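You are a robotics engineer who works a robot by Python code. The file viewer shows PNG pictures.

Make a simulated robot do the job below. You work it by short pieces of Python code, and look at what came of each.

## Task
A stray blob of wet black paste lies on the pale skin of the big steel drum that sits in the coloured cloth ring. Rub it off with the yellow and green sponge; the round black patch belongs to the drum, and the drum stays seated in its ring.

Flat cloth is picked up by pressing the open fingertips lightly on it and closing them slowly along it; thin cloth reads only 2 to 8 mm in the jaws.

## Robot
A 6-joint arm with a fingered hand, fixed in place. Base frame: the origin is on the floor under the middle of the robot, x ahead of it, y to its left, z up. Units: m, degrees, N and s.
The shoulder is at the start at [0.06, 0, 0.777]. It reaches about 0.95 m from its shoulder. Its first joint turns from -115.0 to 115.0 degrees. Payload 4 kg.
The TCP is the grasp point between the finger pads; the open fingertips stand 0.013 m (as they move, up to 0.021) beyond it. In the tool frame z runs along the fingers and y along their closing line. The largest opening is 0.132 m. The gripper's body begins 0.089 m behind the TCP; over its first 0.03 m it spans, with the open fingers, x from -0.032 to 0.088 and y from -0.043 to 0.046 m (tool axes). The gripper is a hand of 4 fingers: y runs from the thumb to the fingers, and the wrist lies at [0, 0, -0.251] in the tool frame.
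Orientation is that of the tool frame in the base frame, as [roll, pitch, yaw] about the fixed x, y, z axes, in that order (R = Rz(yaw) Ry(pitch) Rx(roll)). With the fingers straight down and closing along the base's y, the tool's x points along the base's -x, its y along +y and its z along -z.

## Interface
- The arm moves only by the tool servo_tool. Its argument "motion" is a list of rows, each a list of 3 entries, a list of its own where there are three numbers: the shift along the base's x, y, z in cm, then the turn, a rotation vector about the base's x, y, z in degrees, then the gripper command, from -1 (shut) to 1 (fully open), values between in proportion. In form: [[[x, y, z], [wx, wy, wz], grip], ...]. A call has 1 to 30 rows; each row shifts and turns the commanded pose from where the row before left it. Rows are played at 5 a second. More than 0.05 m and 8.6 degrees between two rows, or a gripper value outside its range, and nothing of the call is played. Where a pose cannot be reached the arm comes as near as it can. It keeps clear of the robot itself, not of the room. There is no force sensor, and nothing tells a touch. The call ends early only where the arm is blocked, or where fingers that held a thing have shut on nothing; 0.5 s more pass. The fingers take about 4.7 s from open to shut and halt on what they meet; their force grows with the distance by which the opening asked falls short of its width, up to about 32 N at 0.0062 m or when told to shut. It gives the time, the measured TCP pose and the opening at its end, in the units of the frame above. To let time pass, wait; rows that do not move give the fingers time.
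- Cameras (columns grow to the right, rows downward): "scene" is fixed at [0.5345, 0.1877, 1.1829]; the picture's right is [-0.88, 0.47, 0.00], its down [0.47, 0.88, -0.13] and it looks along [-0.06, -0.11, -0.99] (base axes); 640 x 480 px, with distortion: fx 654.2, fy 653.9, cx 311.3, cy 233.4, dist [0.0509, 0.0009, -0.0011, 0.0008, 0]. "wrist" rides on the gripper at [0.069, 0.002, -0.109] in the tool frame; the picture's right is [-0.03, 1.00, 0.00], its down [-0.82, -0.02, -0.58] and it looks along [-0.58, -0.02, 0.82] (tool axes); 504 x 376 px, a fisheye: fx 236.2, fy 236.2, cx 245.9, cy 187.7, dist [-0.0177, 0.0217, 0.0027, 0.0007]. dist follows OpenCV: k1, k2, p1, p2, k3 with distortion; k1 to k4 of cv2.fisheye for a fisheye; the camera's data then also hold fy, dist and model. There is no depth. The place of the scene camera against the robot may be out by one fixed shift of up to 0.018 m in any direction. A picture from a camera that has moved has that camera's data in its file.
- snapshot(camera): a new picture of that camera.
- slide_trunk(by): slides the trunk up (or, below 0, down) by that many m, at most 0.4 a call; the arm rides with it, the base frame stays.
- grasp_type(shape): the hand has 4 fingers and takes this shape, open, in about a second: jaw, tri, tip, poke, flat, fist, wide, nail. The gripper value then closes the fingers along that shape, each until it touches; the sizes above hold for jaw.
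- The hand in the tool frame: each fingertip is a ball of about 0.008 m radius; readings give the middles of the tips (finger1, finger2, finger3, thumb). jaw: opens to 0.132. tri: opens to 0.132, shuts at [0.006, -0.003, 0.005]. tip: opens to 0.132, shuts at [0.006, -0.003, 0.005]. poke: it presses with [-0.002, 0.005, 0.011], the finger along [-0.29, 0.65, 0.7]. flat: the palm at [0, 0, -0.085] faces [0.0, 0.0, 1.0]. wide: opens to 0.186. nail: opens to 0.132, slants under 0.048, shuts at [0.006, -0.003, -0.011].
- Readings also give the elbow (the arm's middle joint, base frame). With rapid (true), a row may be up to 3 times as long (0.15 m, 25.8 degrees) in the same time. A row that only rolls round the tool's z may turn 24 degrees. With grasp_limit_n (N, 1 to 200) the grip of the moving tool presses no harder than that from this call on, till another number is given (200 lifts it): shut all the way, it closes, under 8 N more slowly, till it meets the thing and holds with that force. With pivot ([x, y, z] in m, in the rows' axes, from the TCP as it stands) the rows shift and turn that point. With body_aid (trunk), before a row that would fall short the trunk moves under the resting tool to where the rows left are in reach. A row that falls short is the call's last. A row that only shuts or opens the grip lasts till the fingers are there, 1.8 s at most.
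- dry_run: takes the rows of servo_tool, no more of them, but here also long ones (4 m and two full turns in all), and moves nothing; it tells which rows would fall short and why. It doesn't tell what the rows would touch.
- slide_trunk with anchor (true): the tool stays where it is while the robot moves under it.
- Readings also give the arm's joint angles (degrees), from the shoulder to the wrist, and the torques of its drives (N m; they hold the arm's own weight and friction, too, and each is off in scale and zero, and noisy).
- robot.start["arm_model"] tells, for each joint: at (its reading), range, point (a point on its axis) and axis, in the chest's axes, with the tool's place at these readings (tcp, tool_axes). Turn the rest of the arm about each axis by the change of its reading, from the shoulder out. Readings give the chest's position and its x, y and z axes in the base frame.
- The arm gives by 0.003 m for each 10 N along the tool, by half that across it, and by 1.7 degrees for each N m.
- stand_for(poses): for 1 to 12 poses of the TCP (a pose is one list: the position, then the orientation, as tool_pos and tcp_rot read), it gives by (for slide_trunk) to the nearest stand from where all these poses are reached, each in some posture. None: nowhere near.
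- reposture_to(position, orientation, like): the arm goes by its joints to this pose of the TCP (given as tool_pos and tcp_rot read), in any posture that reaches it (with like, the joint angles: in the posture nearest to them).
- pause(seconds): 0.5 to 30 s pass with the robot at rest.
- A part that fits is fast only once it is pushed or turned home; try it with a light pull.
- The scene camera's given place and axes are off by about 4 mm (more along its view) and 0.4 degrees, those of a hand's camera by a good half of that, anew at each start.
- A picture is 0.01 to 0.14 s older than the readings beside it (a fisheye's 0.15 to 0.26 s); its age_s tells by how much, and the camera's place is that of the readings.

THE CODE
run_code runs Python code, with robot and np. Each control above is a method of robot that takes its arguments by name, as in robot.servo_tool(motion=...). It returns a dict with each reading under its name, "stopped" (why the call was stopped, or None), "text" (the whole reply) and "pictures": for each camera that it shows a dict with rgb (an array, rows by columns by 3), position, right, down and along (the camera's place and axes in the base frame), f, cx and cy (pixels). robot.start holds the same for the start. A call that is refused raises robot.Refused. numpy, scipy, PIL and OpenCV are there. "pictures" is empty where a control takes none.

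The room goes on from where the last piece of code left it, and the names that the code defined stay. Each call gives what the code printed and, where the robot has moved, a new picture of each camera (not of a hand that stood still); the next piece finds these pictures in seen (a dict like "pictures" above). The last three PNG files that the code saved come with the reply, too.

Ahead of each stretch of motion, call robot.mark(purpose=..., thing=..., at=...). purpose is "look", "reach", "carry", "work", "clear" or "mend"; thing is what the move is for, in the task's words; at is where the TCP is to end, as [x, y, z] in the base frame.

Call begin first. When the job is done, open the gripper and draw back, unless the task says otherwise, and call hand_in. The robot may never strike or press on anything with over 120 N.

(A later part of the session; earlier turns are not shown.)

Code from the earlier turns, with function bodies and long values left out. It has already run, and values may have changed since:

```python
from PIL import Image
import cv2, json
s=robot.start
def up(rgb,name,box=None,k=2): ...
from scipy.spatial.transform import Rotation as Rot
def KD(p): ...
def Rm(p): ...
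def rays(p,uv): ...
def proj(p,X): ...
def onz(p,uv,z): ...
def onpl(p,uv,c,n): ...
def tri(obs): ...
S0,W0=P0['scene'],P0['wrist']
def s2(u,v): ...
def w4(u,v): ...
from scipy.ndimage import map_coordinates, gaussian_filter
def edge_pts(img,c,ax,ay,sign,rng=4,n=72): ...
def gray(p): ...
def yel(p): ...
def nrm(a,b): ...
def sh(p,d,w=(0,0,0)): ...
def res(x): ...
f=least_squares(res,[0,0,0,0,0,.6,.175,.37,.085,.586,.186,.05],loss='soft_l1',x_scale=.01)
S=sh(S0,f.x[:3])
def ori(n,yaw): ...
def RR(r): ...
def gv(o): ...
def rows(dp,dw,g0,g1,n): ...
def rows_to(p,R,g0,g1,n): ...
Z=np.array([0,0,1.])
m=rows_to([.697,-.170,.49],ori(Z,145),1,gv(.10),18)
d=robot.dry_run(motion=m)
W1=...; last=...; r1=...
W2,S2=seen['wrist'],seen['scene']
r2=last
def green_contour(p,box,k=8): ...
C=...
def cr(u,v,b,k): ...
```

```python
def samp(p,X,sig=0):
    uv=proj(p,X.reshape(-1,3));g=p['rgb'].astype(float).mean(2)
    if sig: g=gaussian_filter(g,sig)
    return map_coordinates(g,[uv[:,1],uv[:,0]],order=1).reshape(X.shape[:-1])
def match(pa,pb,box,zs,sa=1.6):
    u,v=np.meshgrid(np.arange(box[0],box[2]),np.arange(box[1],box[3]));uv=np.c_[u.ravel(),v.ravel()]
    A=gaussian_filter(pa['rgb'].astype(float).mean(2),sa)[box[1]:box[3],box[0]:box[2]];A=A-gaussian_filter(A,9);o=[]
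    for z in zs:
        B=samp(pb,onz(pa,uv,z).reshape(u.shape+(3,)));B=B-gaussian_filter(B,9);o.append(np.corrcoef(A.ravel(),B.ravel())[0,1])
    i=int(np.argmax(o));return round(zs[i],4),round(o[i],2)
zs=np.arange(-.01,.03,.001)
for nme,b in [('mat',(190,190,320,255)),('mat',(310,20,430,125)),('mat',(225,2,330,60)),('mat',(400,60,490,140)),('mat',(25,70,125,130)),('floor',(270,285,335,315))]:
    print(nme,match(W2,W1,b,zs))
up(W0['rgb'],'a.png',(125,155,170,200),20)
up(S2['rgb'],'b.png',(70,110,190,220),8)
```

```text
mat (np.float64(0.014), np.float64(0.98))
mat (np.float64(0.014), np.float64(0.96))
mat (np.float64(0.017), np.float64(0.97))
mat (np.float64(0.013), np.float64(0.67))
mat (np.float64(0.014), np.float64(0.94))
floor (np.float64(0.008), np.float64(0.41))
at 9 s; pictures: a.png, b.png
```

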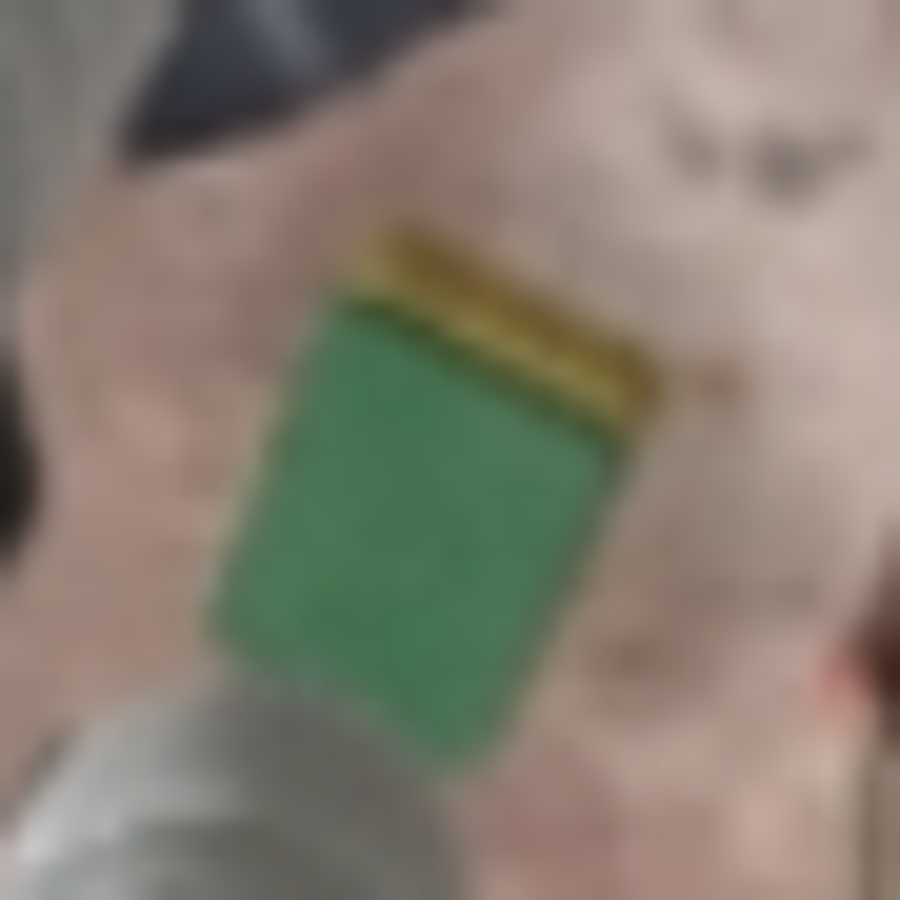

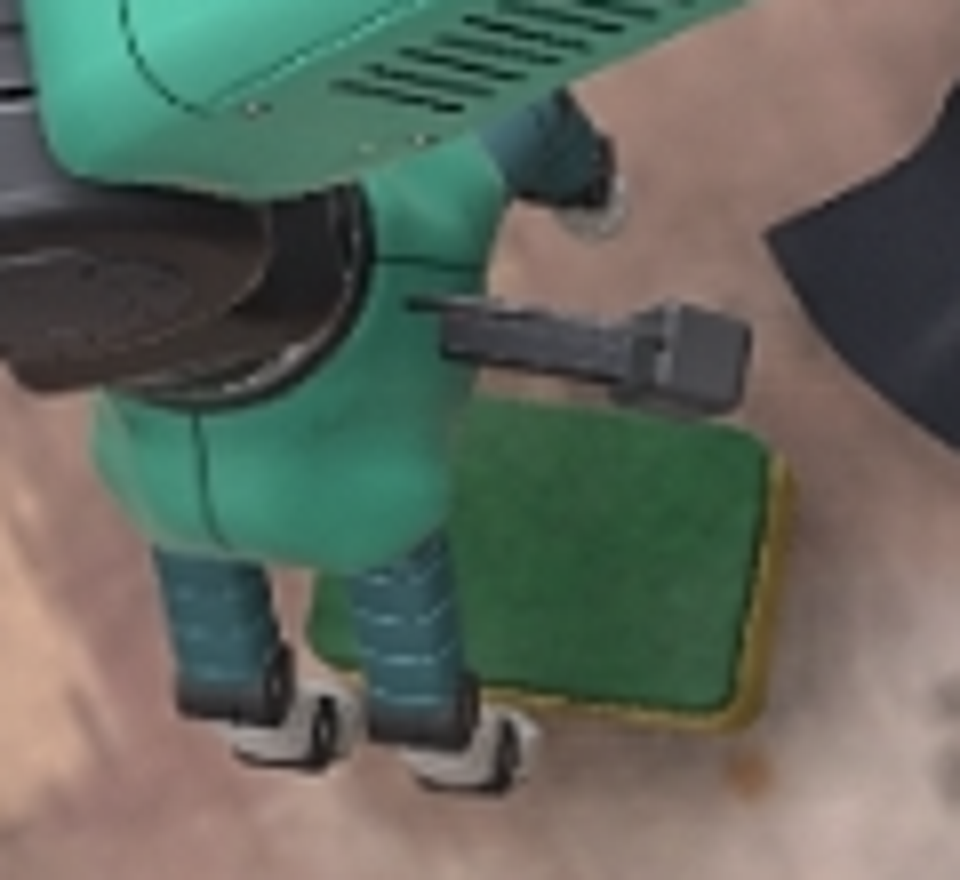

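```python
GP=np.array([.7005,-.1658,.0365])
m=rows_to(GP,ori(Z,145),gv(.10),gv(.088),8)
d=robot.dry_run(motion=m);print(d['text'])
if 'every row' in d['text']:
    robot.mark(purpose='reach',thing='yellow and green sponge',at=GP.tolist())
    last=robot.servo_tool(motion=m+[[[0,0,0],[0,0,0],gv(.088)],[[0,0,0],[0,0,0],-1]],grasp_limit_n=20);print(last['text'])
r3=last
```

```text
every row is in reach
fingertips at the last pose, as now bent (base frame): [[0.719, -0.108, 0.03], [0.749, -0.129, 0.03], [0.682, -0.224, 0.031], [0.653, -0.203, 0.031]]
t: 14.2
tool_pos: [0.7006, -0.1667, 0.036]
tcp_rot: [-179.7, -0.2, 145.1]
opening: 0.0317
shape: jaw
fingertips: [[0.0182, 0.0132, 0.0007], [-0.0184, 0.0149, 0.0019], [-0.0183, -0.0193, 0.0027], [0.0188, -0.0213, 0.003]]
joint angles: [14.4, 81.4, 0.0, 41.5, -0.3, 57.4, -69.3]
joint torques: [-0.51, -24.13, 0.07, -5.26, 0.04, -0.02, -0.03]
elbow: [0.4378, -0.0964, 0.4215]
joints allow a turn about the tool's z of: [240.0, -100.0]
trunk travel left (down, up): [-0.104, 0.886]
chest position: [-0.0016, -0.0, 0.3975]
chest axes: [[1.0, 0.0, 0.0001], [0.0, 1.0, 0.0], [-0.0001, 0.0, 1.0]]
at 14 s; pictures: scene, wrist
```

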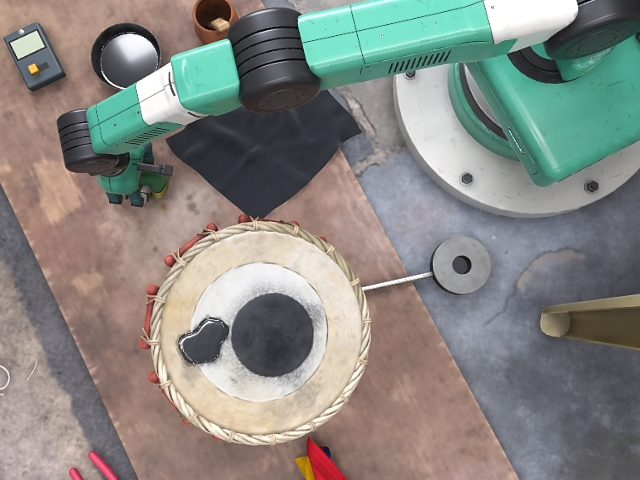

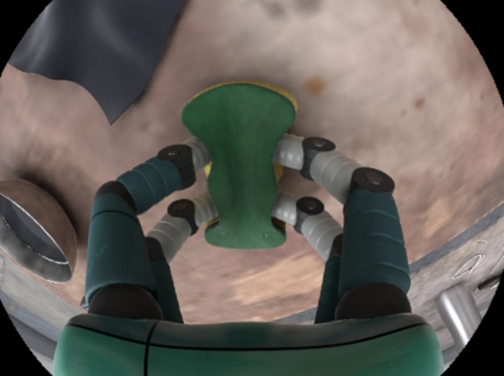

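```python
W3,S3=seen['wrist'],seen['scene']
up(W3['rgb'],'a.png',(130,60,370,280),5)
up(S3['rgb'],'b.png',(80,130,190,220),10)
print(robot.snapshot(camera='wrist')['text'])
```

```text
taken
at 14 s; pictures: a.png, b.png
```

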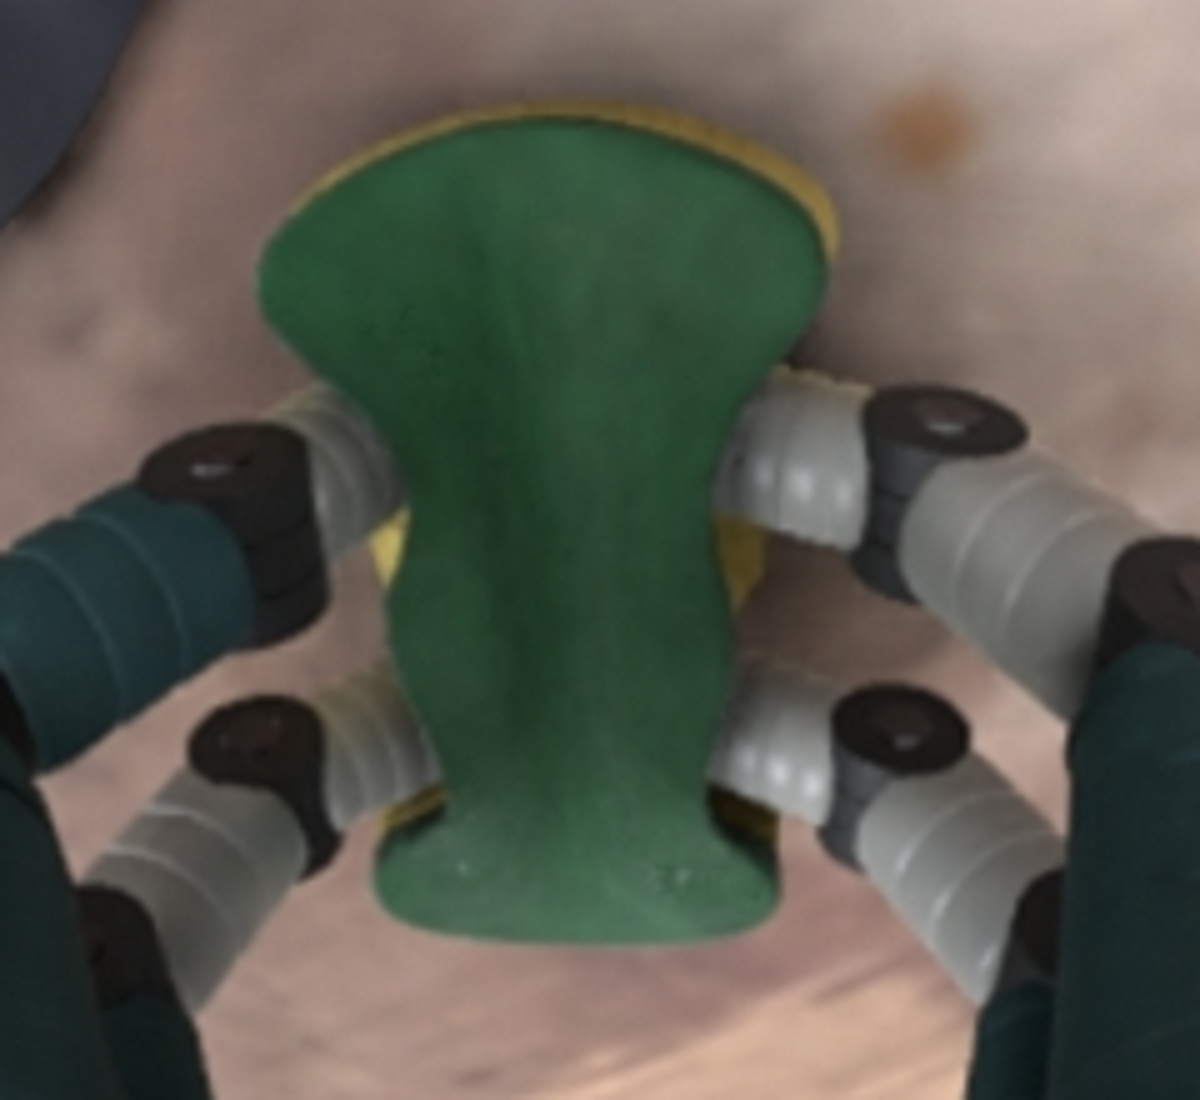

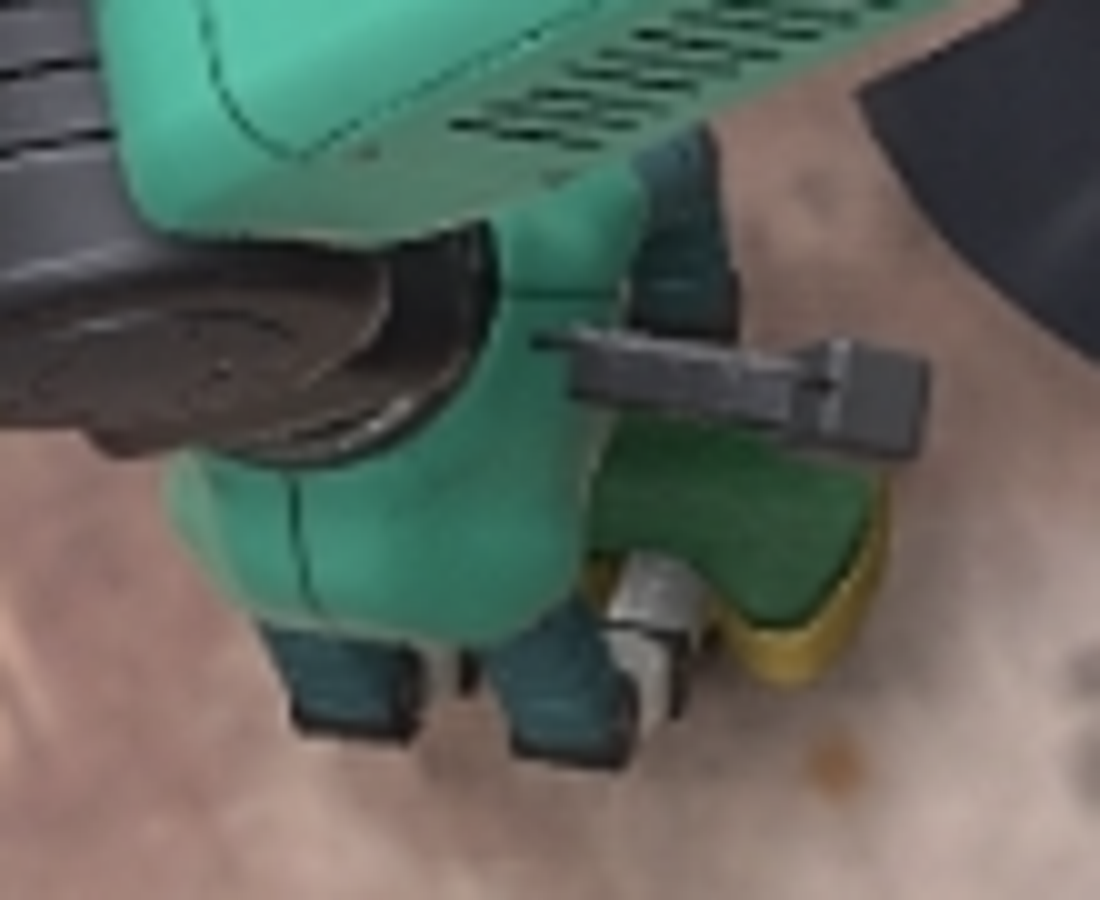

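```python
cD=f.x[5:8].copy();nD=nrm(*f.x[3:5])
bl=np.array([(312,447),(360,455),(395,490),(385,535),(365,560),(358,605),(330,628),(250,638),(210,605),(193,555),(205,520),(250,500),(285,465)])
B=onpl(S,[cr(u,v,(130,205),4) for u,v in bl],cD,nD);print(B.round(3))
Rw=ori(nD,160);Mw=Rw.as_matrix()
print('blob in tool axes from drum centre',((B-cD)@Mw).min(0),((B-cD)@Mw).max(0))
sk=onpl(S,[cr(u,v,(130,205),4) for u,v in [(123,520),(520,103),(926,500),(530,917),(230,790),(235,230)]],cD,nD);print(np.linalg.norm(sk-cD,axis=1))
H=cD+Mw@np.array([-.070,-.025,-.023-.045]);print(H)
robot.mark(purpose='carry',thing='yellow and green sponge',at=H.tolist())
last=robot.slide_trunk(by=.40);print(last['text'])
W4=robot.snapshot(camera='wrist')['pictures']['wrist'];S4=robot.snapshot(camera='scene')['pictures']['scene'];r4=last
def path_rows(P,R1,g,n):
    # Bezier through control points P (first = present place), eased
    from math import comb
    t=np.linspace(0,1,n+1);u=t*t*(3-2*t);k=len(P)-1
    X=sum(comb(k,i)*((1-u)**(k-i)*u**i)[:,None]*np.array(P[i]) for i in range(k+1))
    dw=np.degrees((R1*RR(last).inv()).as_rotvec())
    return [[(a*100).tolist(),(dw*b).tolist(),g] for a,b in zip(np.diff(X,axis=0),np.diff(u))]
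if not last['stopped'] and last['opening']>.015:
    p=np.array(last['tool_pos'])
    m=path_rows([p,p+[-.01,.08,.05],H+[0,-.08,.04],H],Rw,-1,14)
    d=robot.dry_run(motion=m);print(d['text'])
    if 'every row' in d['text']:
        last=robot.servo_tool(motion=m);print(last['text'])
```

```text
[[0.653 0.133 0.382]
 [0.642 0.142 0.379]
 [0.637 0.156 0.377]
 [0.646 0.167 0.377]
 [0.655 0.171 0.378]
 [0.663 0.182 0.377]
 [0.673 0.184 0.379]
 [0.695 0.175 0.383]
 [0.7   0.161 0.385]
 [0.698 0.145 0.387]
 [0.69  0.138 0.387]
 [0.676 0.139 0.385]
 [0.662 0.134 0.383]]
blob in tool axes from drum centre [-9.88753964e-02 -2.69941105e-02 -4.97450703e-17] [-3.73014423e-02  2.73234425e-02  1.25818857e-16]
[0.1185215  0.1238395  0.12790011 0.1226235  0.11889867 0.12099455]
[0.65285107 0.13998876 0.45017909]
t: 19.3
tool_pos: [0.7003, -0.1661, 0.4355]
tcp_rot: [-179.7, -0.2, 145.1]
opening: 0.0105
shape: jaw
fingertips: [[0.018, 0.0068, 0.0045], [-0.0175, 0.0063, 0.003], [-0.0184, -0.0125, 0.0055], [0.0179, -0.0112, 0.0042]]
joint angles: [14.4, 81.5, 0.0, 41.6, -0.3, 57.3, -69.3]
joint torques: [-0.48, -25.07, 0.09, -4.97, 0.04, -0.13, -0.05]
elbow: [0.4399, -0.0947, 0.8184]
trunk travel left (down, up): [-0.504, 0.486]
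chest position: [-0.0008, -0.0008, 0.7988]
chest axes: [[1.0, 0.0, 0.0001], [0.0, 1.0, 0.0], [-0.0001, 0.0, 1.0]]
at 19 s; pictures: scene, wrist
```

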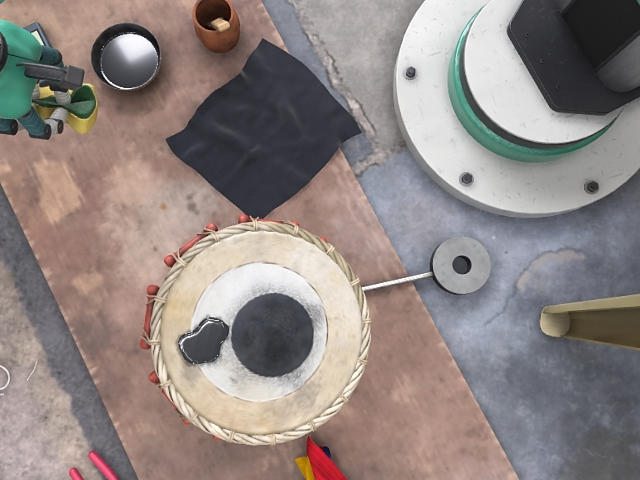

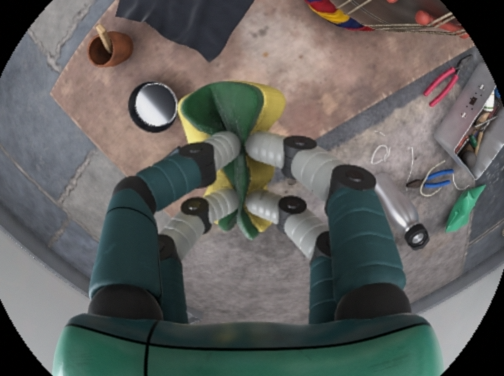

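```python
W4,S4=seen['wrist'],seen['scene']
up(W4['rgb'],'a.png',(130,60,370,280),5)
up(S4['rgb'],'b.png',(0,50,120,160),9)
```

```text
at 19 s; pictures: a.png, b.png
```

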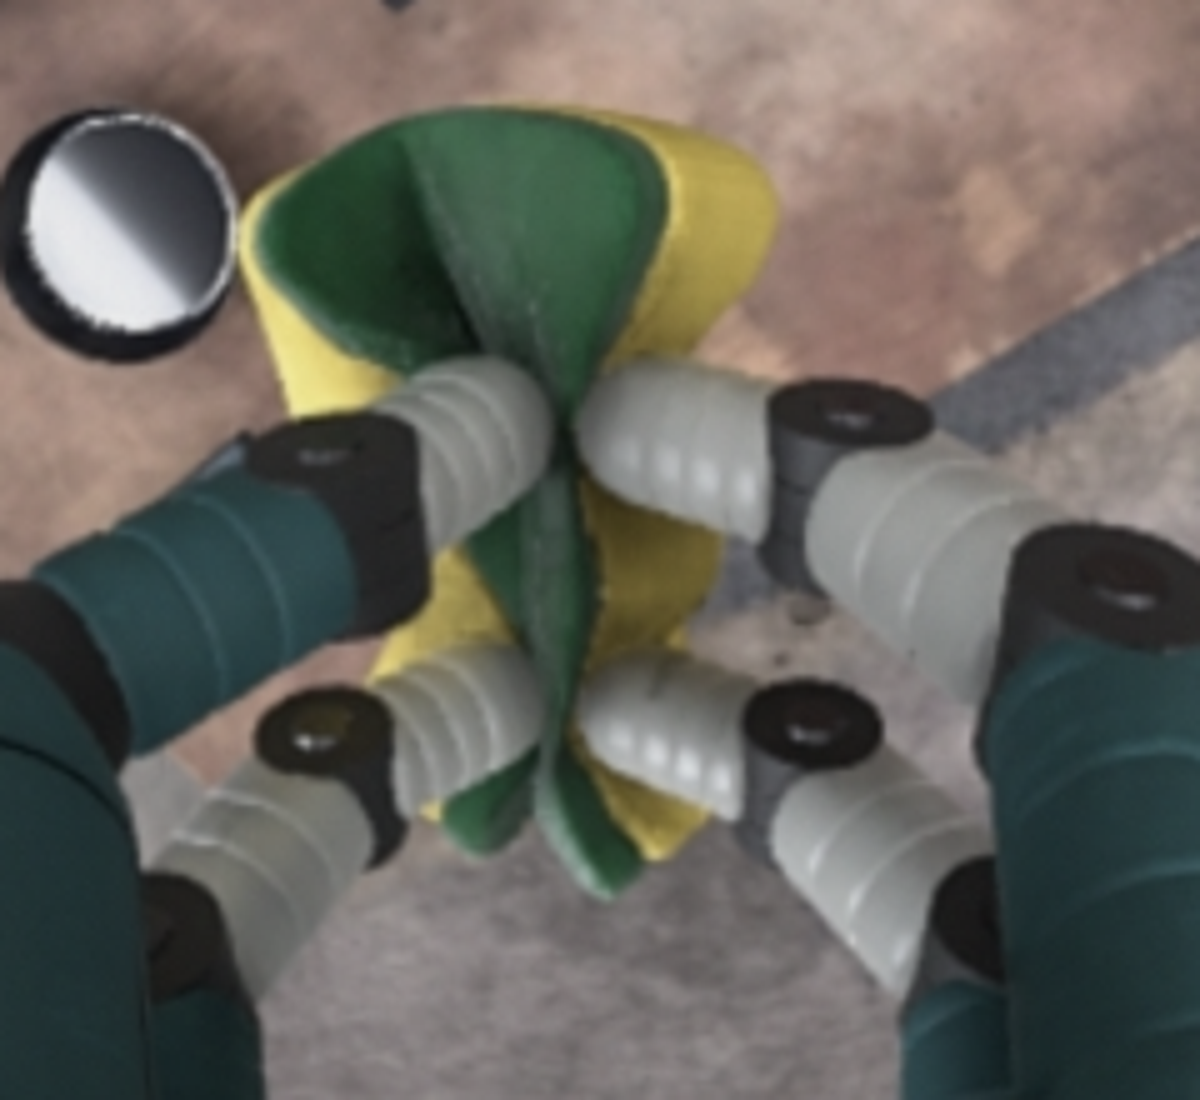

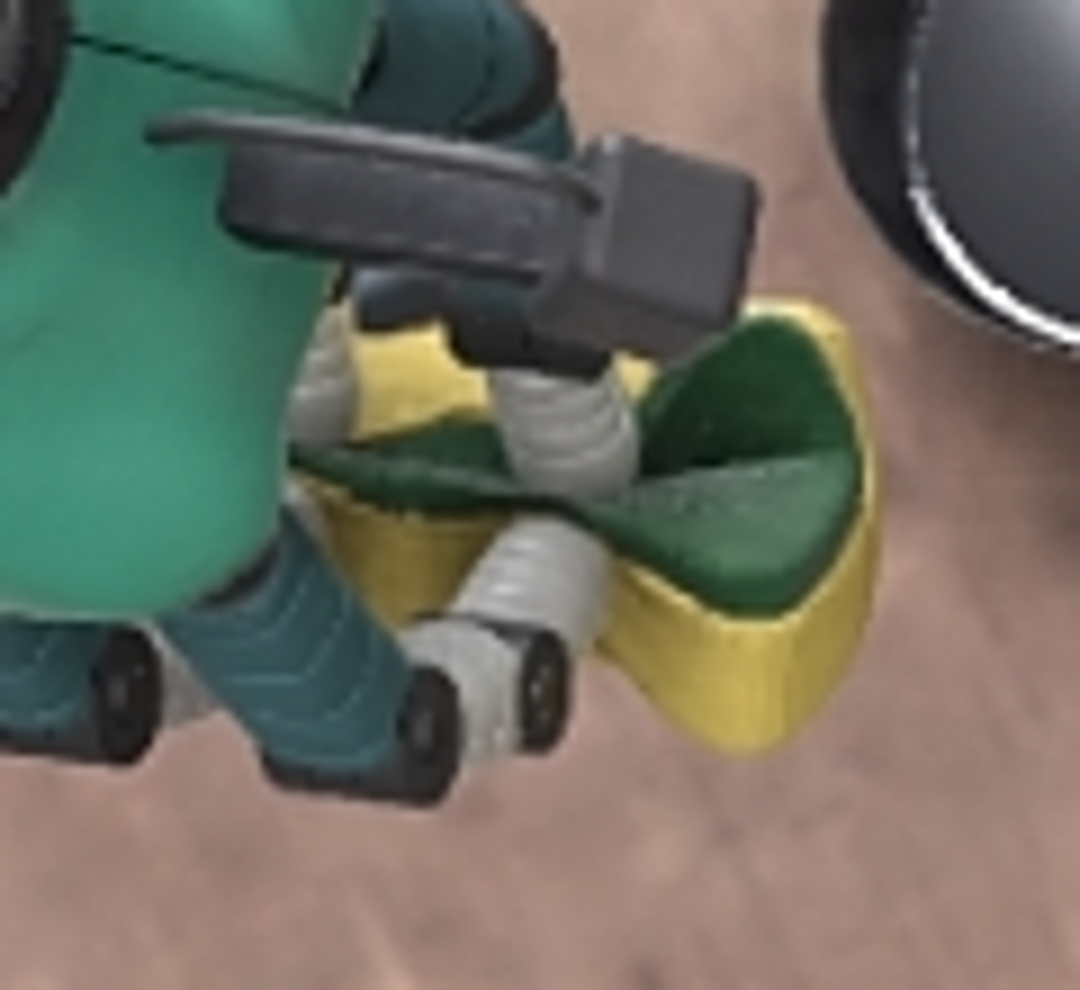

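```python
robot.mark(purpose='mend',thing='yellow and green sponge',at=[.7005,-.166,.05])
last=robot.slide_trunk(by=-.386);print(last['text'])
W5=robot.snapshot(camera='wrist')['pictures']['wrist'];up(W5['rgb'],'a.png',(130,60,370,280),3)
last=robot.servo_tool(motion=[[[0,0,0],[0,0,0],gv(o)] for o in (.03,.06,.09)]);print(last['text'])
```

```text
t: 24.7
tool_pos: [0.6998, -0.1652, 0.0508]
tcp_rot: [-179.7, -0.2, 145.1]
opening: 0.0105
shape: jaw
fingertips: [[0.018, 0.0068, 0.0045], [-0.0175, 0.0063, 0.003], [-0.0184, -0.0125, 0.0055], [0.0179, -0.0112, 0.0042]]
joint angles: [14.4, 81.4, 0.0, 41.6, -0.3, 57.3, -69.3]
joint torques: [-0.42, -22.94, 0.28, -4.86, -0.03, -0.18, -0.01]
elbow: [0.441, -0.0968, 0.4366]
trunk travel left (down, up): [-0.118, 0.872]
chest position: [0.0005, -0.0003, 0.4134]
chest axes: [[1.0, 0.0, 0.0002], [0.0, 1.0, 0.0], [-0.0002, 0.0, 1.0]]
t: 27.6
tool_pos: [0.6999, -0.1654, 0.0491]
tcp_rot: [-179.7, -0.3, 145.1]
opening: 0.0931
shape: jaw
fingertips: [[0.0184, 0.0532, 0.0048], [-0.0183, 0.0531, 0.0067], [-0.0181, -0.0542, 0.005], [0.0186, -0.0555, 0.0048]]
joint angles: [14.4, 81.6, 0.0, 41.6, -0.3, 57.2, -69.3]
joint torques: [0.07, -25.2, 0.39, -5.13, 0.07, -0.19, 0.05]
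elbow: [0.4397, -0.0956, 0.433]
joints allow a turn about the tool's z of: [240.0, -100.0]
trunk travel left (down, up): [-0.118, 0.872]
chest position: [0.0005, -0.0003, 0.4134]
chest axes: [[1.0, 0.0, 0.0], [0.0, 1.0, 0.0], [0.0, 0.0, 1.0]]
at 28 s; pictures: scene, wrist, a.png
```

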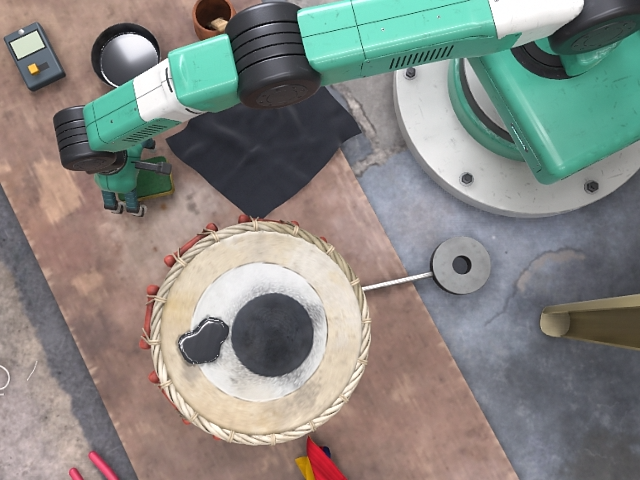

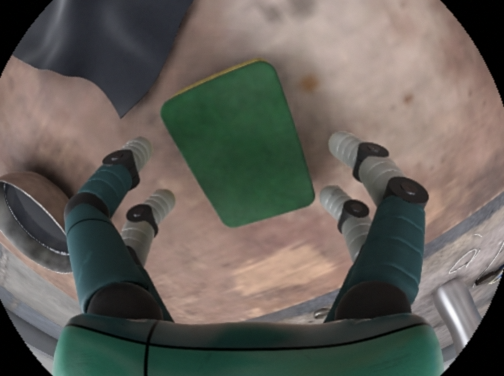

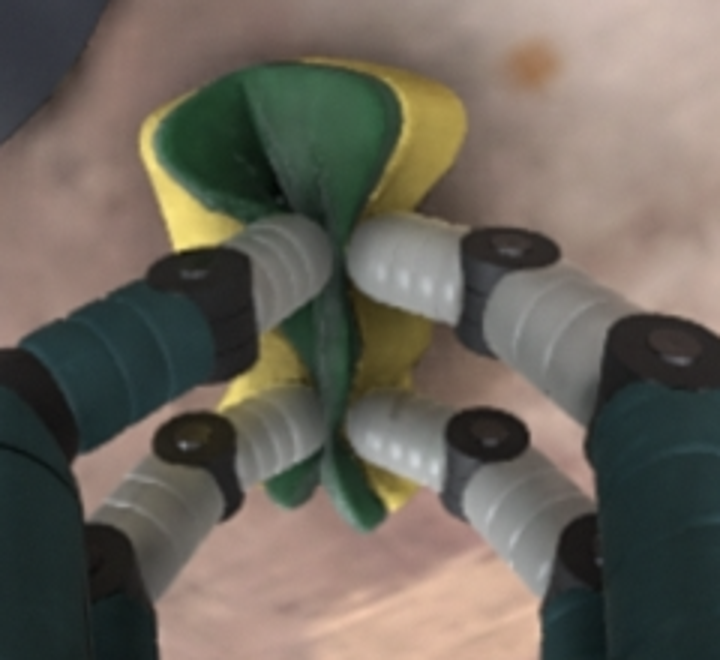

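```python
W6,S6=seen['wrist'],seen['scene'];r6=last
c6=green_contour(W6,(152,50,322,235))
for z in(.04,.044,.048,.052):
    for k,(p,c) in {'W6':(W6,c6),'W2':C['W2']}.items():
        X=(onz(p,c,z)[:,:2]*1000).astype(np.float32);r=cv2.minAreaRect(X)
        print(z,k,np.round(r[0],1),np.round(r[1],1),round(r[2],1),round(cv2.contourArea(X)**.5,2))
for b in [(290,5,430,125),(200,240,320,290)]:
    print(match(W6,W2,b,zs,.7),match(W6,W1,b,zs,2))
print('floor W1-W4',match(W4,W1,(190,250,320,315),np.arange(-.03,.03,.002),.5))
for r,w in((s,W0),(r1,W1),(r2,W2),(r3,W3),(r4,W4),(r6,W6)): print(RR(r).inv().apply(w['position']-r['tool_pos']).round(4))
# fingertip overlay
im=cv2.resize(W4['rgb'][110:250,180:310],None,fx=7,fy=7,interpolation=cv2.INTER_CUBIC)
T=RR(r4).apply(r4['fingertips'])+r4['tool_pos']
for q,t in zip(proj(W4,T),T): cv2.circle(im,tuple(((q-[180,110]+.5)*7).astype(int)),int(7*236*.008/np.linalg.norm(t-W4['position'])),(255,0,0),1)
Image.fromarray(im).save('a.png')
im=cv2.resize(S4['rgb'][50:160,0:120],None,fx=8,fy=8,interpolation=cv2.INTER_CUBIC)
for q,t in zip(proj(S,T),T): cv2.circle(im,tuple(((q-[0,50]+.5)*8).astype(int)),int(8*654*.008/.77),(255,0,0),1)
Image.fromarray(im).save('b.png')
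```

```text
0.04 W6 [ 695.1 -162.2] [65.7 96.5] 75.2 78.76
0.04 W2 [ 702.8 -167.1] [65.5 96.3] 55.0 78.62
0.044 W6 [ 693.4 -160.9] [63.5 93.3] 75.2 76.14
0.044 W2 [ 701.4 -166.3] [64.  94.2] 55.0 76.89
0.048 W6 [ 691.7 -159.7] [61.3 90. ] 75.2 73.52
0.048 W2 [ 700.  -165.4] [62.6 92.1] 55.0 75.15
0.052 W6 [ 690.1 -158.4] [59.1 86.8] 75.2 70.9
0.052 W2 [ 698.7 -164.6] [61.1 89.9] 55.0 73.42
(np.float64(0.011), np.float64(0.74)) (np.float64(0.013), np.float64(0.84))
(np.float64(0.008), np.float64(0.99)) (np.float64(0.011), np.float64(0.97))
floor W1-W4 (np.float64(-0.004), np.float64(0.47))
[ 0.0681  0.0021 -0.1115]
[ 0.0683  0.0028 -0.1109]
[ 0.0692  0.0022 -0.1108]
[ 0.07    0.0031 -0.1101]
[ 0.0685  0.0025 -0.1113]
[ 0.0696  0.0026 -0.1108]
at 28 s; pictures: a.png, b.png
```

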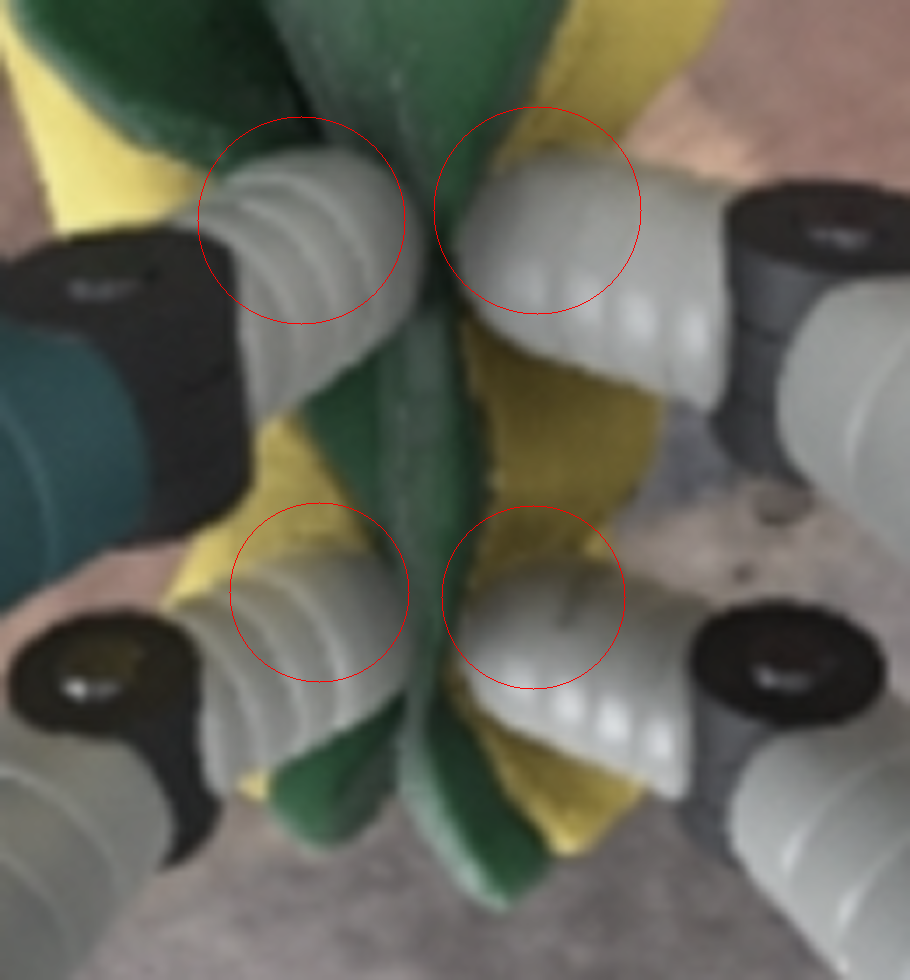

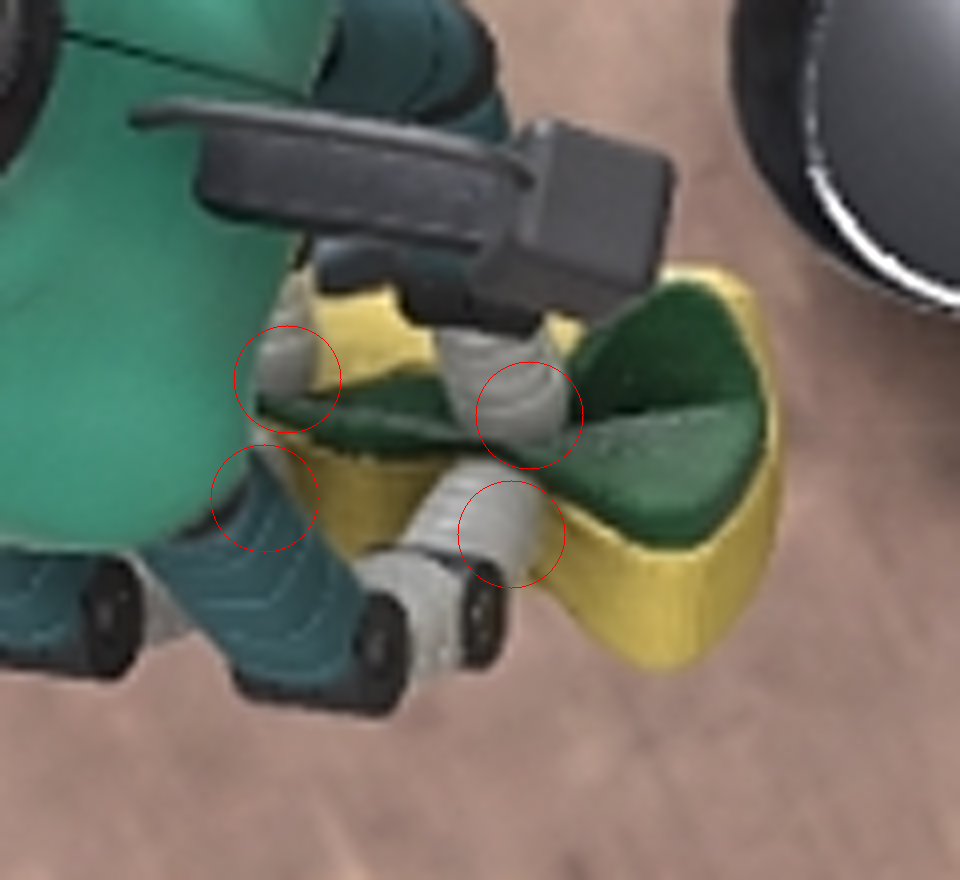

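```python
GP2=np.array([.6915,-.1605,.0295]);G=gv(.040)
m=rows_to(GP2,ori(Z,165.2),gv(.09),gv(.085),7)
d=robot.dry_run(motion=m);print(d['text'])
if 'every row' in d['text']:
    robot.mark(purpose='mend',thing='yellow and green sponge',at=GP2.tolist())
    last=robot.servo_tool(motion=m+[[[0,0,0],[0,0,0],G],[[0,0,0],[0,0,0],G]],grasp_limit_n=14);print(last['text'])
r7=last
W7=robot.snapshot(camera='wrist')['pictures']['wrist'];up(W7['rgb'],'a.png',(130,60,370,280),4)
```

```text
every row is in reach
fingertips at the last pose, as now bent (base frame): [[0.688, -0.105, 0.025], [0.723, -0.114, 0.024], [0.696, -0.217, 0.025], [0.66, -0.209, 0.025]]
t: 30.9
tool_pos: [0.6921, -0.1598, 0.03]
tcp_rot: [179.9, 0.1, 165.0]
opening: 0.0335
shape: jaw
fingertips: [[0.0182, 0.0225, 0.004], [-0.0179, 0.0221, 0.0043], [-0.0177, -0.0218, 0.0037], [0.0192, -0.0218, 0.0044]]
joint angles: [14.3, 81.5, 0.0, 46.0, 0.1, 52.4, -89.4]
joint torques: [-0.54, -24.51, 0.4, -4.88, 0.03, -0.15, 0.0]
elbow: [0.4397, -0.0956, 0.433]
joints allow a turn about the tool's z of: [260.0, -80.0]
trunk travel left (down, up): [-0.118, 0.872]
chest position: [0.0005, -0.0003, 0.4134]
chest axes: [[1.0, 0.0, 0.0], [0.0, 1.0, 0.0], [0.0, 0.0, 1.0]]
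at 31 s; pictures: scene, wrist, a.png
```

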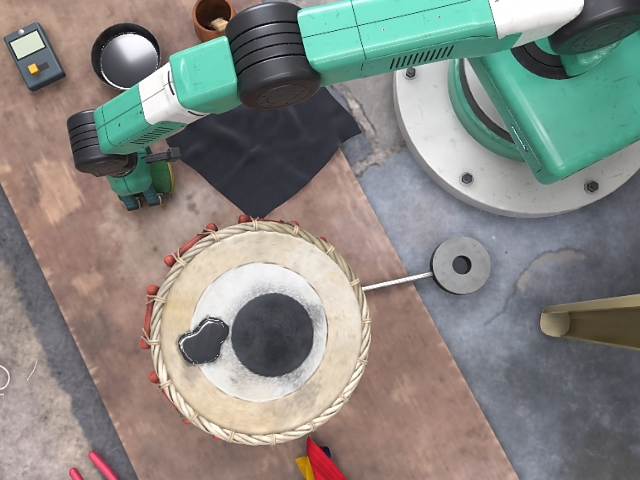

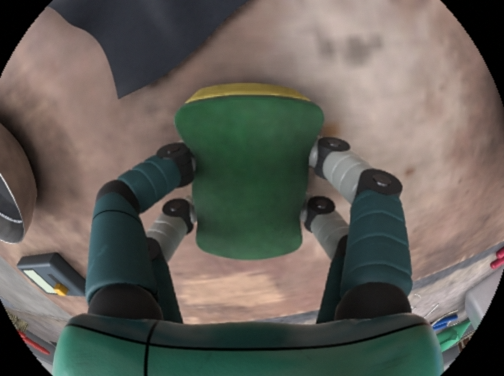

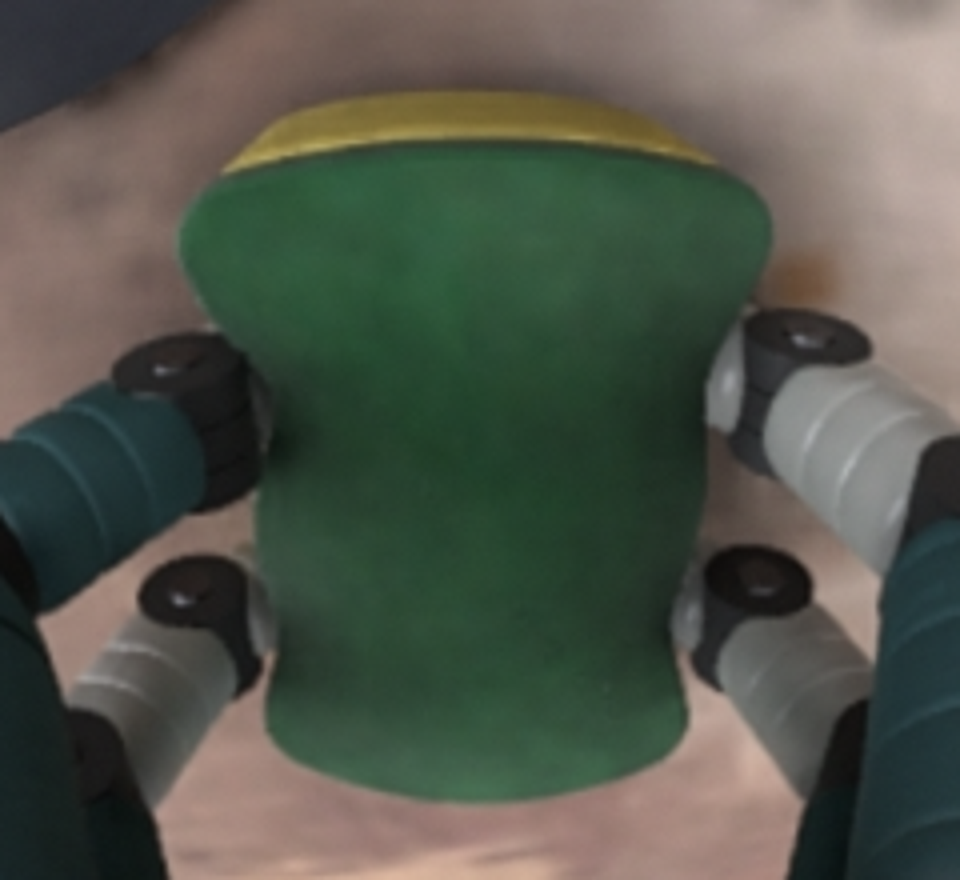

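```python
robot.mark(purpose='carry',thing='yellow and green sponge',at=H.tolist())
last=robot.servo_tool(motion=rows([0,0,.07],[0,0,0],G,G,5));print(last['text'])
W8=robot.snapshot(camera='wrist')['pictures']['wrist'];up(W8['rgb'],'a.png',(130,60,370,280),4)
```

```text
t: 32.8
tool_pos: [0.6921, -0.1615, 0.1019]
tcp_rot: [179.9, 0.1, 164.9]
opening: 0.0382
shape: jaw
fingertips: [[0.018, 0.0299, 0.0054], [-0.0176, 0.0297, 0.0056], [-0.0183, -0.0286, 0.0068], [0.0187, -0.0268, 0.006]]
joint angles: [14.3, 73.0, 0.0, 51.6, 0.1, 55.2, -89.4]
joint torques: [0.05, -25.24, 0.34, -5.18, 0.08, -0.07, 0.0]
elbow: [0.4333, -0.0931, 0.4945]
joints allow a turn about the tool's z of: [260.0, -80.0]
trunk travel left (down, up): [-0.118, 0.872]
chest position: [0.0005, -0.0003, 0.4134]
chest axes: [[1.0, 0.0, 0.0], [0.0, 1.0, 0.0], [0.0, 0.0, 1.0]]
at 33 s; pictures: scene, wrist, a.png
```

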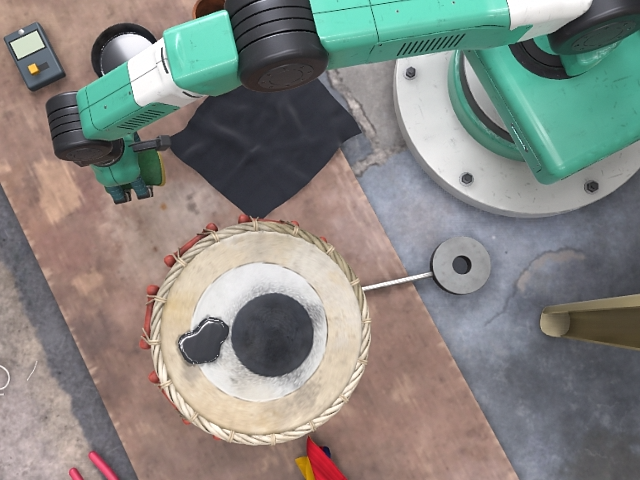

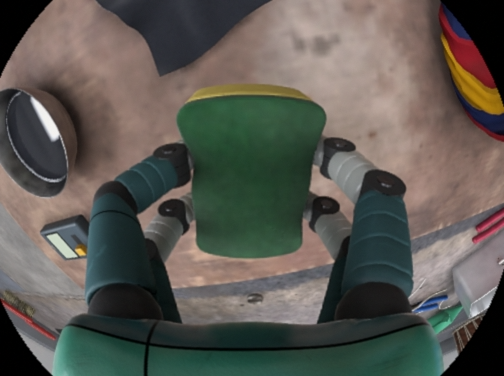

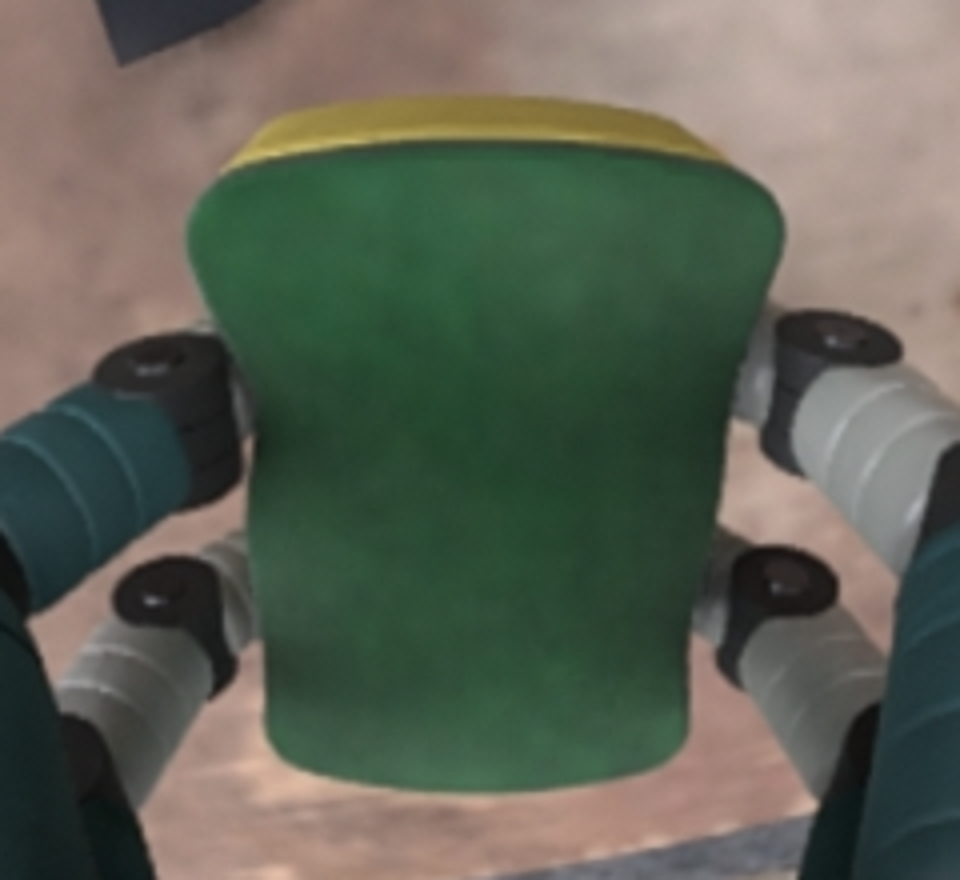

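```python
H=cD+Mw@np.array([-.072,-.028,-.022-.04])
robot.mark(purpose='carry',thing='yellow and green sponge',at=H.tolist())
last=robot.slide_trunk(by=.34);print(last['text'])
W9=robot.snapshot(camera='wrist')['pictures']['wrist'];S9=robot.snapshot(camera='scene')['pictures']['scene'];r9=last
up(S9['rgb'],'a.png',(0,50,120,160),8)
if not last['stopped'] and last['opening']>.025:
    p=np.array(last['tool_pos'])
    m=path_rows([p,p+[-.01,.08,.05],H+[0,-.08,.045],H],Rw,G,14)
    d=robot.dry_run(motion=m);print(d['text'])
    if 'every row' in d['text']:
        last=robot.servo_tool(motion=m);print(last['text'])
```

```text
t: 37.3
tool_pos: [0.6929, -0.1612, 0.4396]
tcp_rot: [179.9, 0.1, 165.0]
opening: 0.0383
shape: jaw
fingertips: [[0.018, 0.0299, 0.0054], [-0.0176, 0.0297, 0.0056], [-0.0183, -0.0286, 0.0068], [0.0189, -0.0276, 0.0054]]
joint angles: [14.3, 72.5, 0.0, 51.9, 0.1, 55.5, -89.4]
joint torques: [-0.28, -24.94, 0.04, -5.0, -0.01, -0.1, -0.06]
elbow: [0.4332, -0.0965, 0.8283]
trunk travel left (down, up): [-0.458, 0.532]
chest position: [-0.0001, -0.0003, 0.748]
chest axes: [[1.0, 0.0, 0.0], [0.0, 1.0, 0.0], [0.0, 0.0, 1.0]]
every row is in reach
fingertips at the last pose, as now bent (base frame): [[0.648, 0.169, 0.435], [0.681, 0.157, 0.441], [0.661, 0.102, 0.445], [0.627, 0.115, 0.438]]
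t: 40.3
tool_pos: [0.6527, 0.1372, 0.4447]
tcp_rot: [-176.3, 10.0, 160.5]
opening: 0.0383
shape: jaw
fingertips: [[0.018, 0.0299, 0.0054], [-0.0176, 0.0297, 0.0056], [-0.0183, -0.0286, 0.0068], [0.0189, -0.0276, 0.0054]]
joint angles: [-16.6, 61.9, 0.0, 78.3, -15.6, 34.9, -41.2]
joint torques: [-0.01, -22.78, -0.06, -4.24, -0.07, -0.21, -0.07]
elbow: [0.4081, 0.1002, 0.8975]
joints allow a turn about the tool's z of: [210.0, -130.0]
trunk travel left (down, up): [-0.458, 0.532]
chest position: [0.0, -0.0002, 0.748]
chest axes: [[1.0, 0.0, -0.0001], [0.0, 1.0, -0.0001], [0.0001, 0.0001, 1.0]]
at 40 s; pictures: scene, wrist, a.png
```

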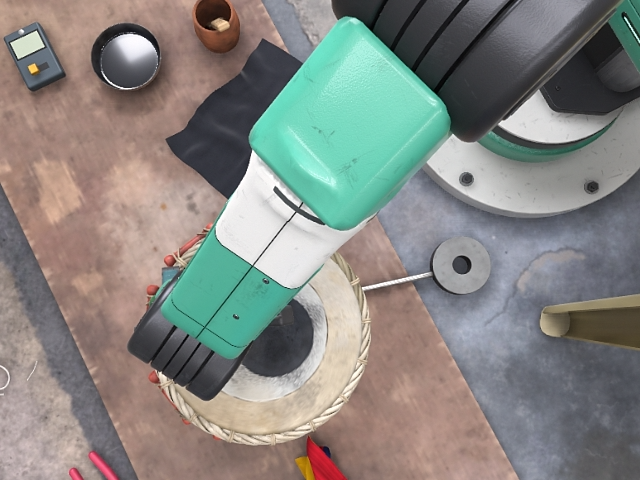

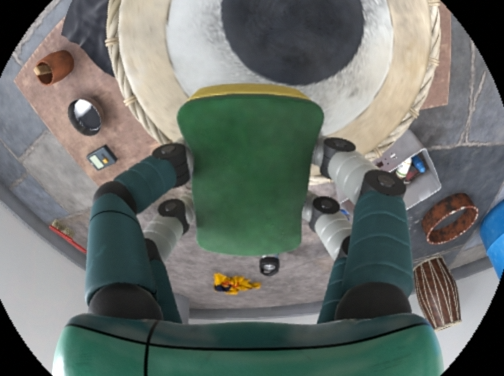

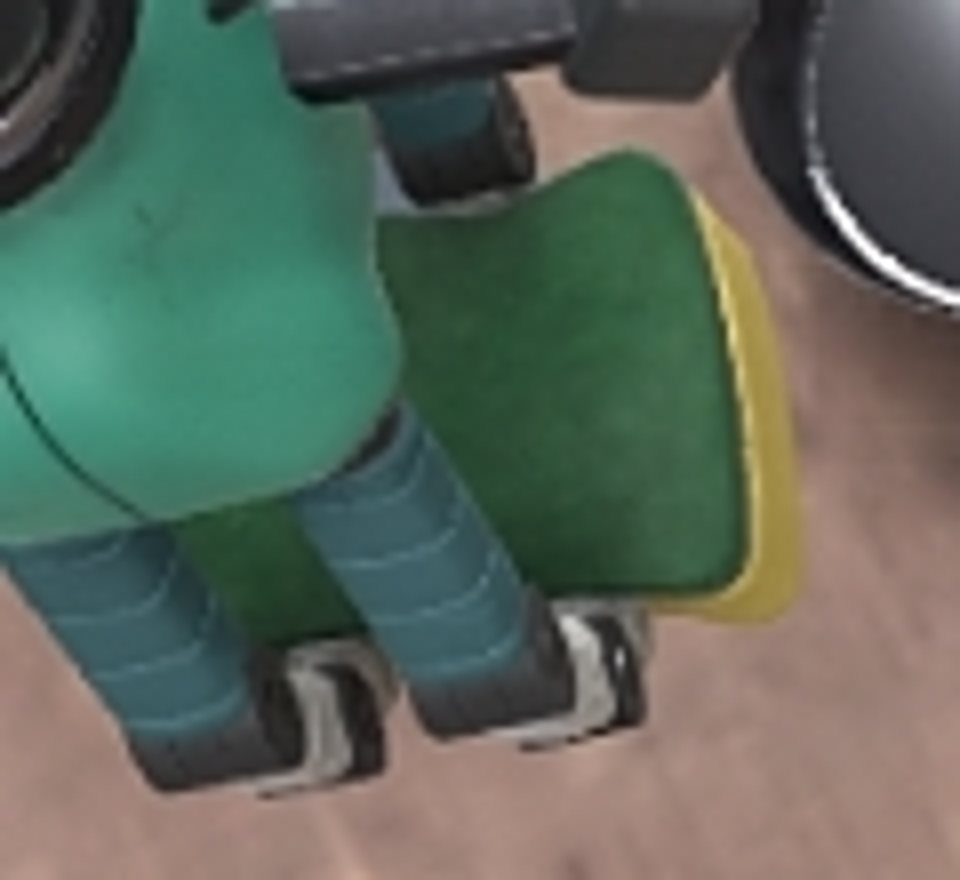

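```python
W10,S10=seen['wrist'],seen['scene'];r10=last
def circ(c,n,r,N=180):
    M=ori(n,160).as_matrix();t=np.linspace(0,2*np.pi,N,endpoint=False)
    return c+r*(np.cos(t)[:,None]*M[:,0]+np.sin(t)[:,None]*M[:,1])
def onplane_xy(xy,c,n): return np.array([xy[0],xy[1],c[2]-(n[:2]@(np.array(xy)-c[:2]))/n[2]])
cP=onplane_xy(f.x[9:11],cD,nD)
def overlay(p,curves,name,box,k):
    im=cv2.resize(p['rgb'][box[1]:box[3],box[0]:box[2]],None,fx=k,fy=k,interpolation=cv2.INTER_CUBIC)
    for cv in curves:
        for q in (proj(p,cv) if cv.shape[1]==3 else cv): cv2.circle(im,tuple(((q-box[:2]+.5)*k).astype(int)),1,(255,0,0) if cv.shape[1]==3 else (0,0,255),-1)
    Image.fromarray(im).save(name)
overlay(W10,[circ(cD,nD,f.x[8]),circ(cP,nD,f.x[11]),circ(cD,nD,.1235),B],'a.png',(90,0,460,220),4)
```

```text
at 40 s; pictures: a.png
```

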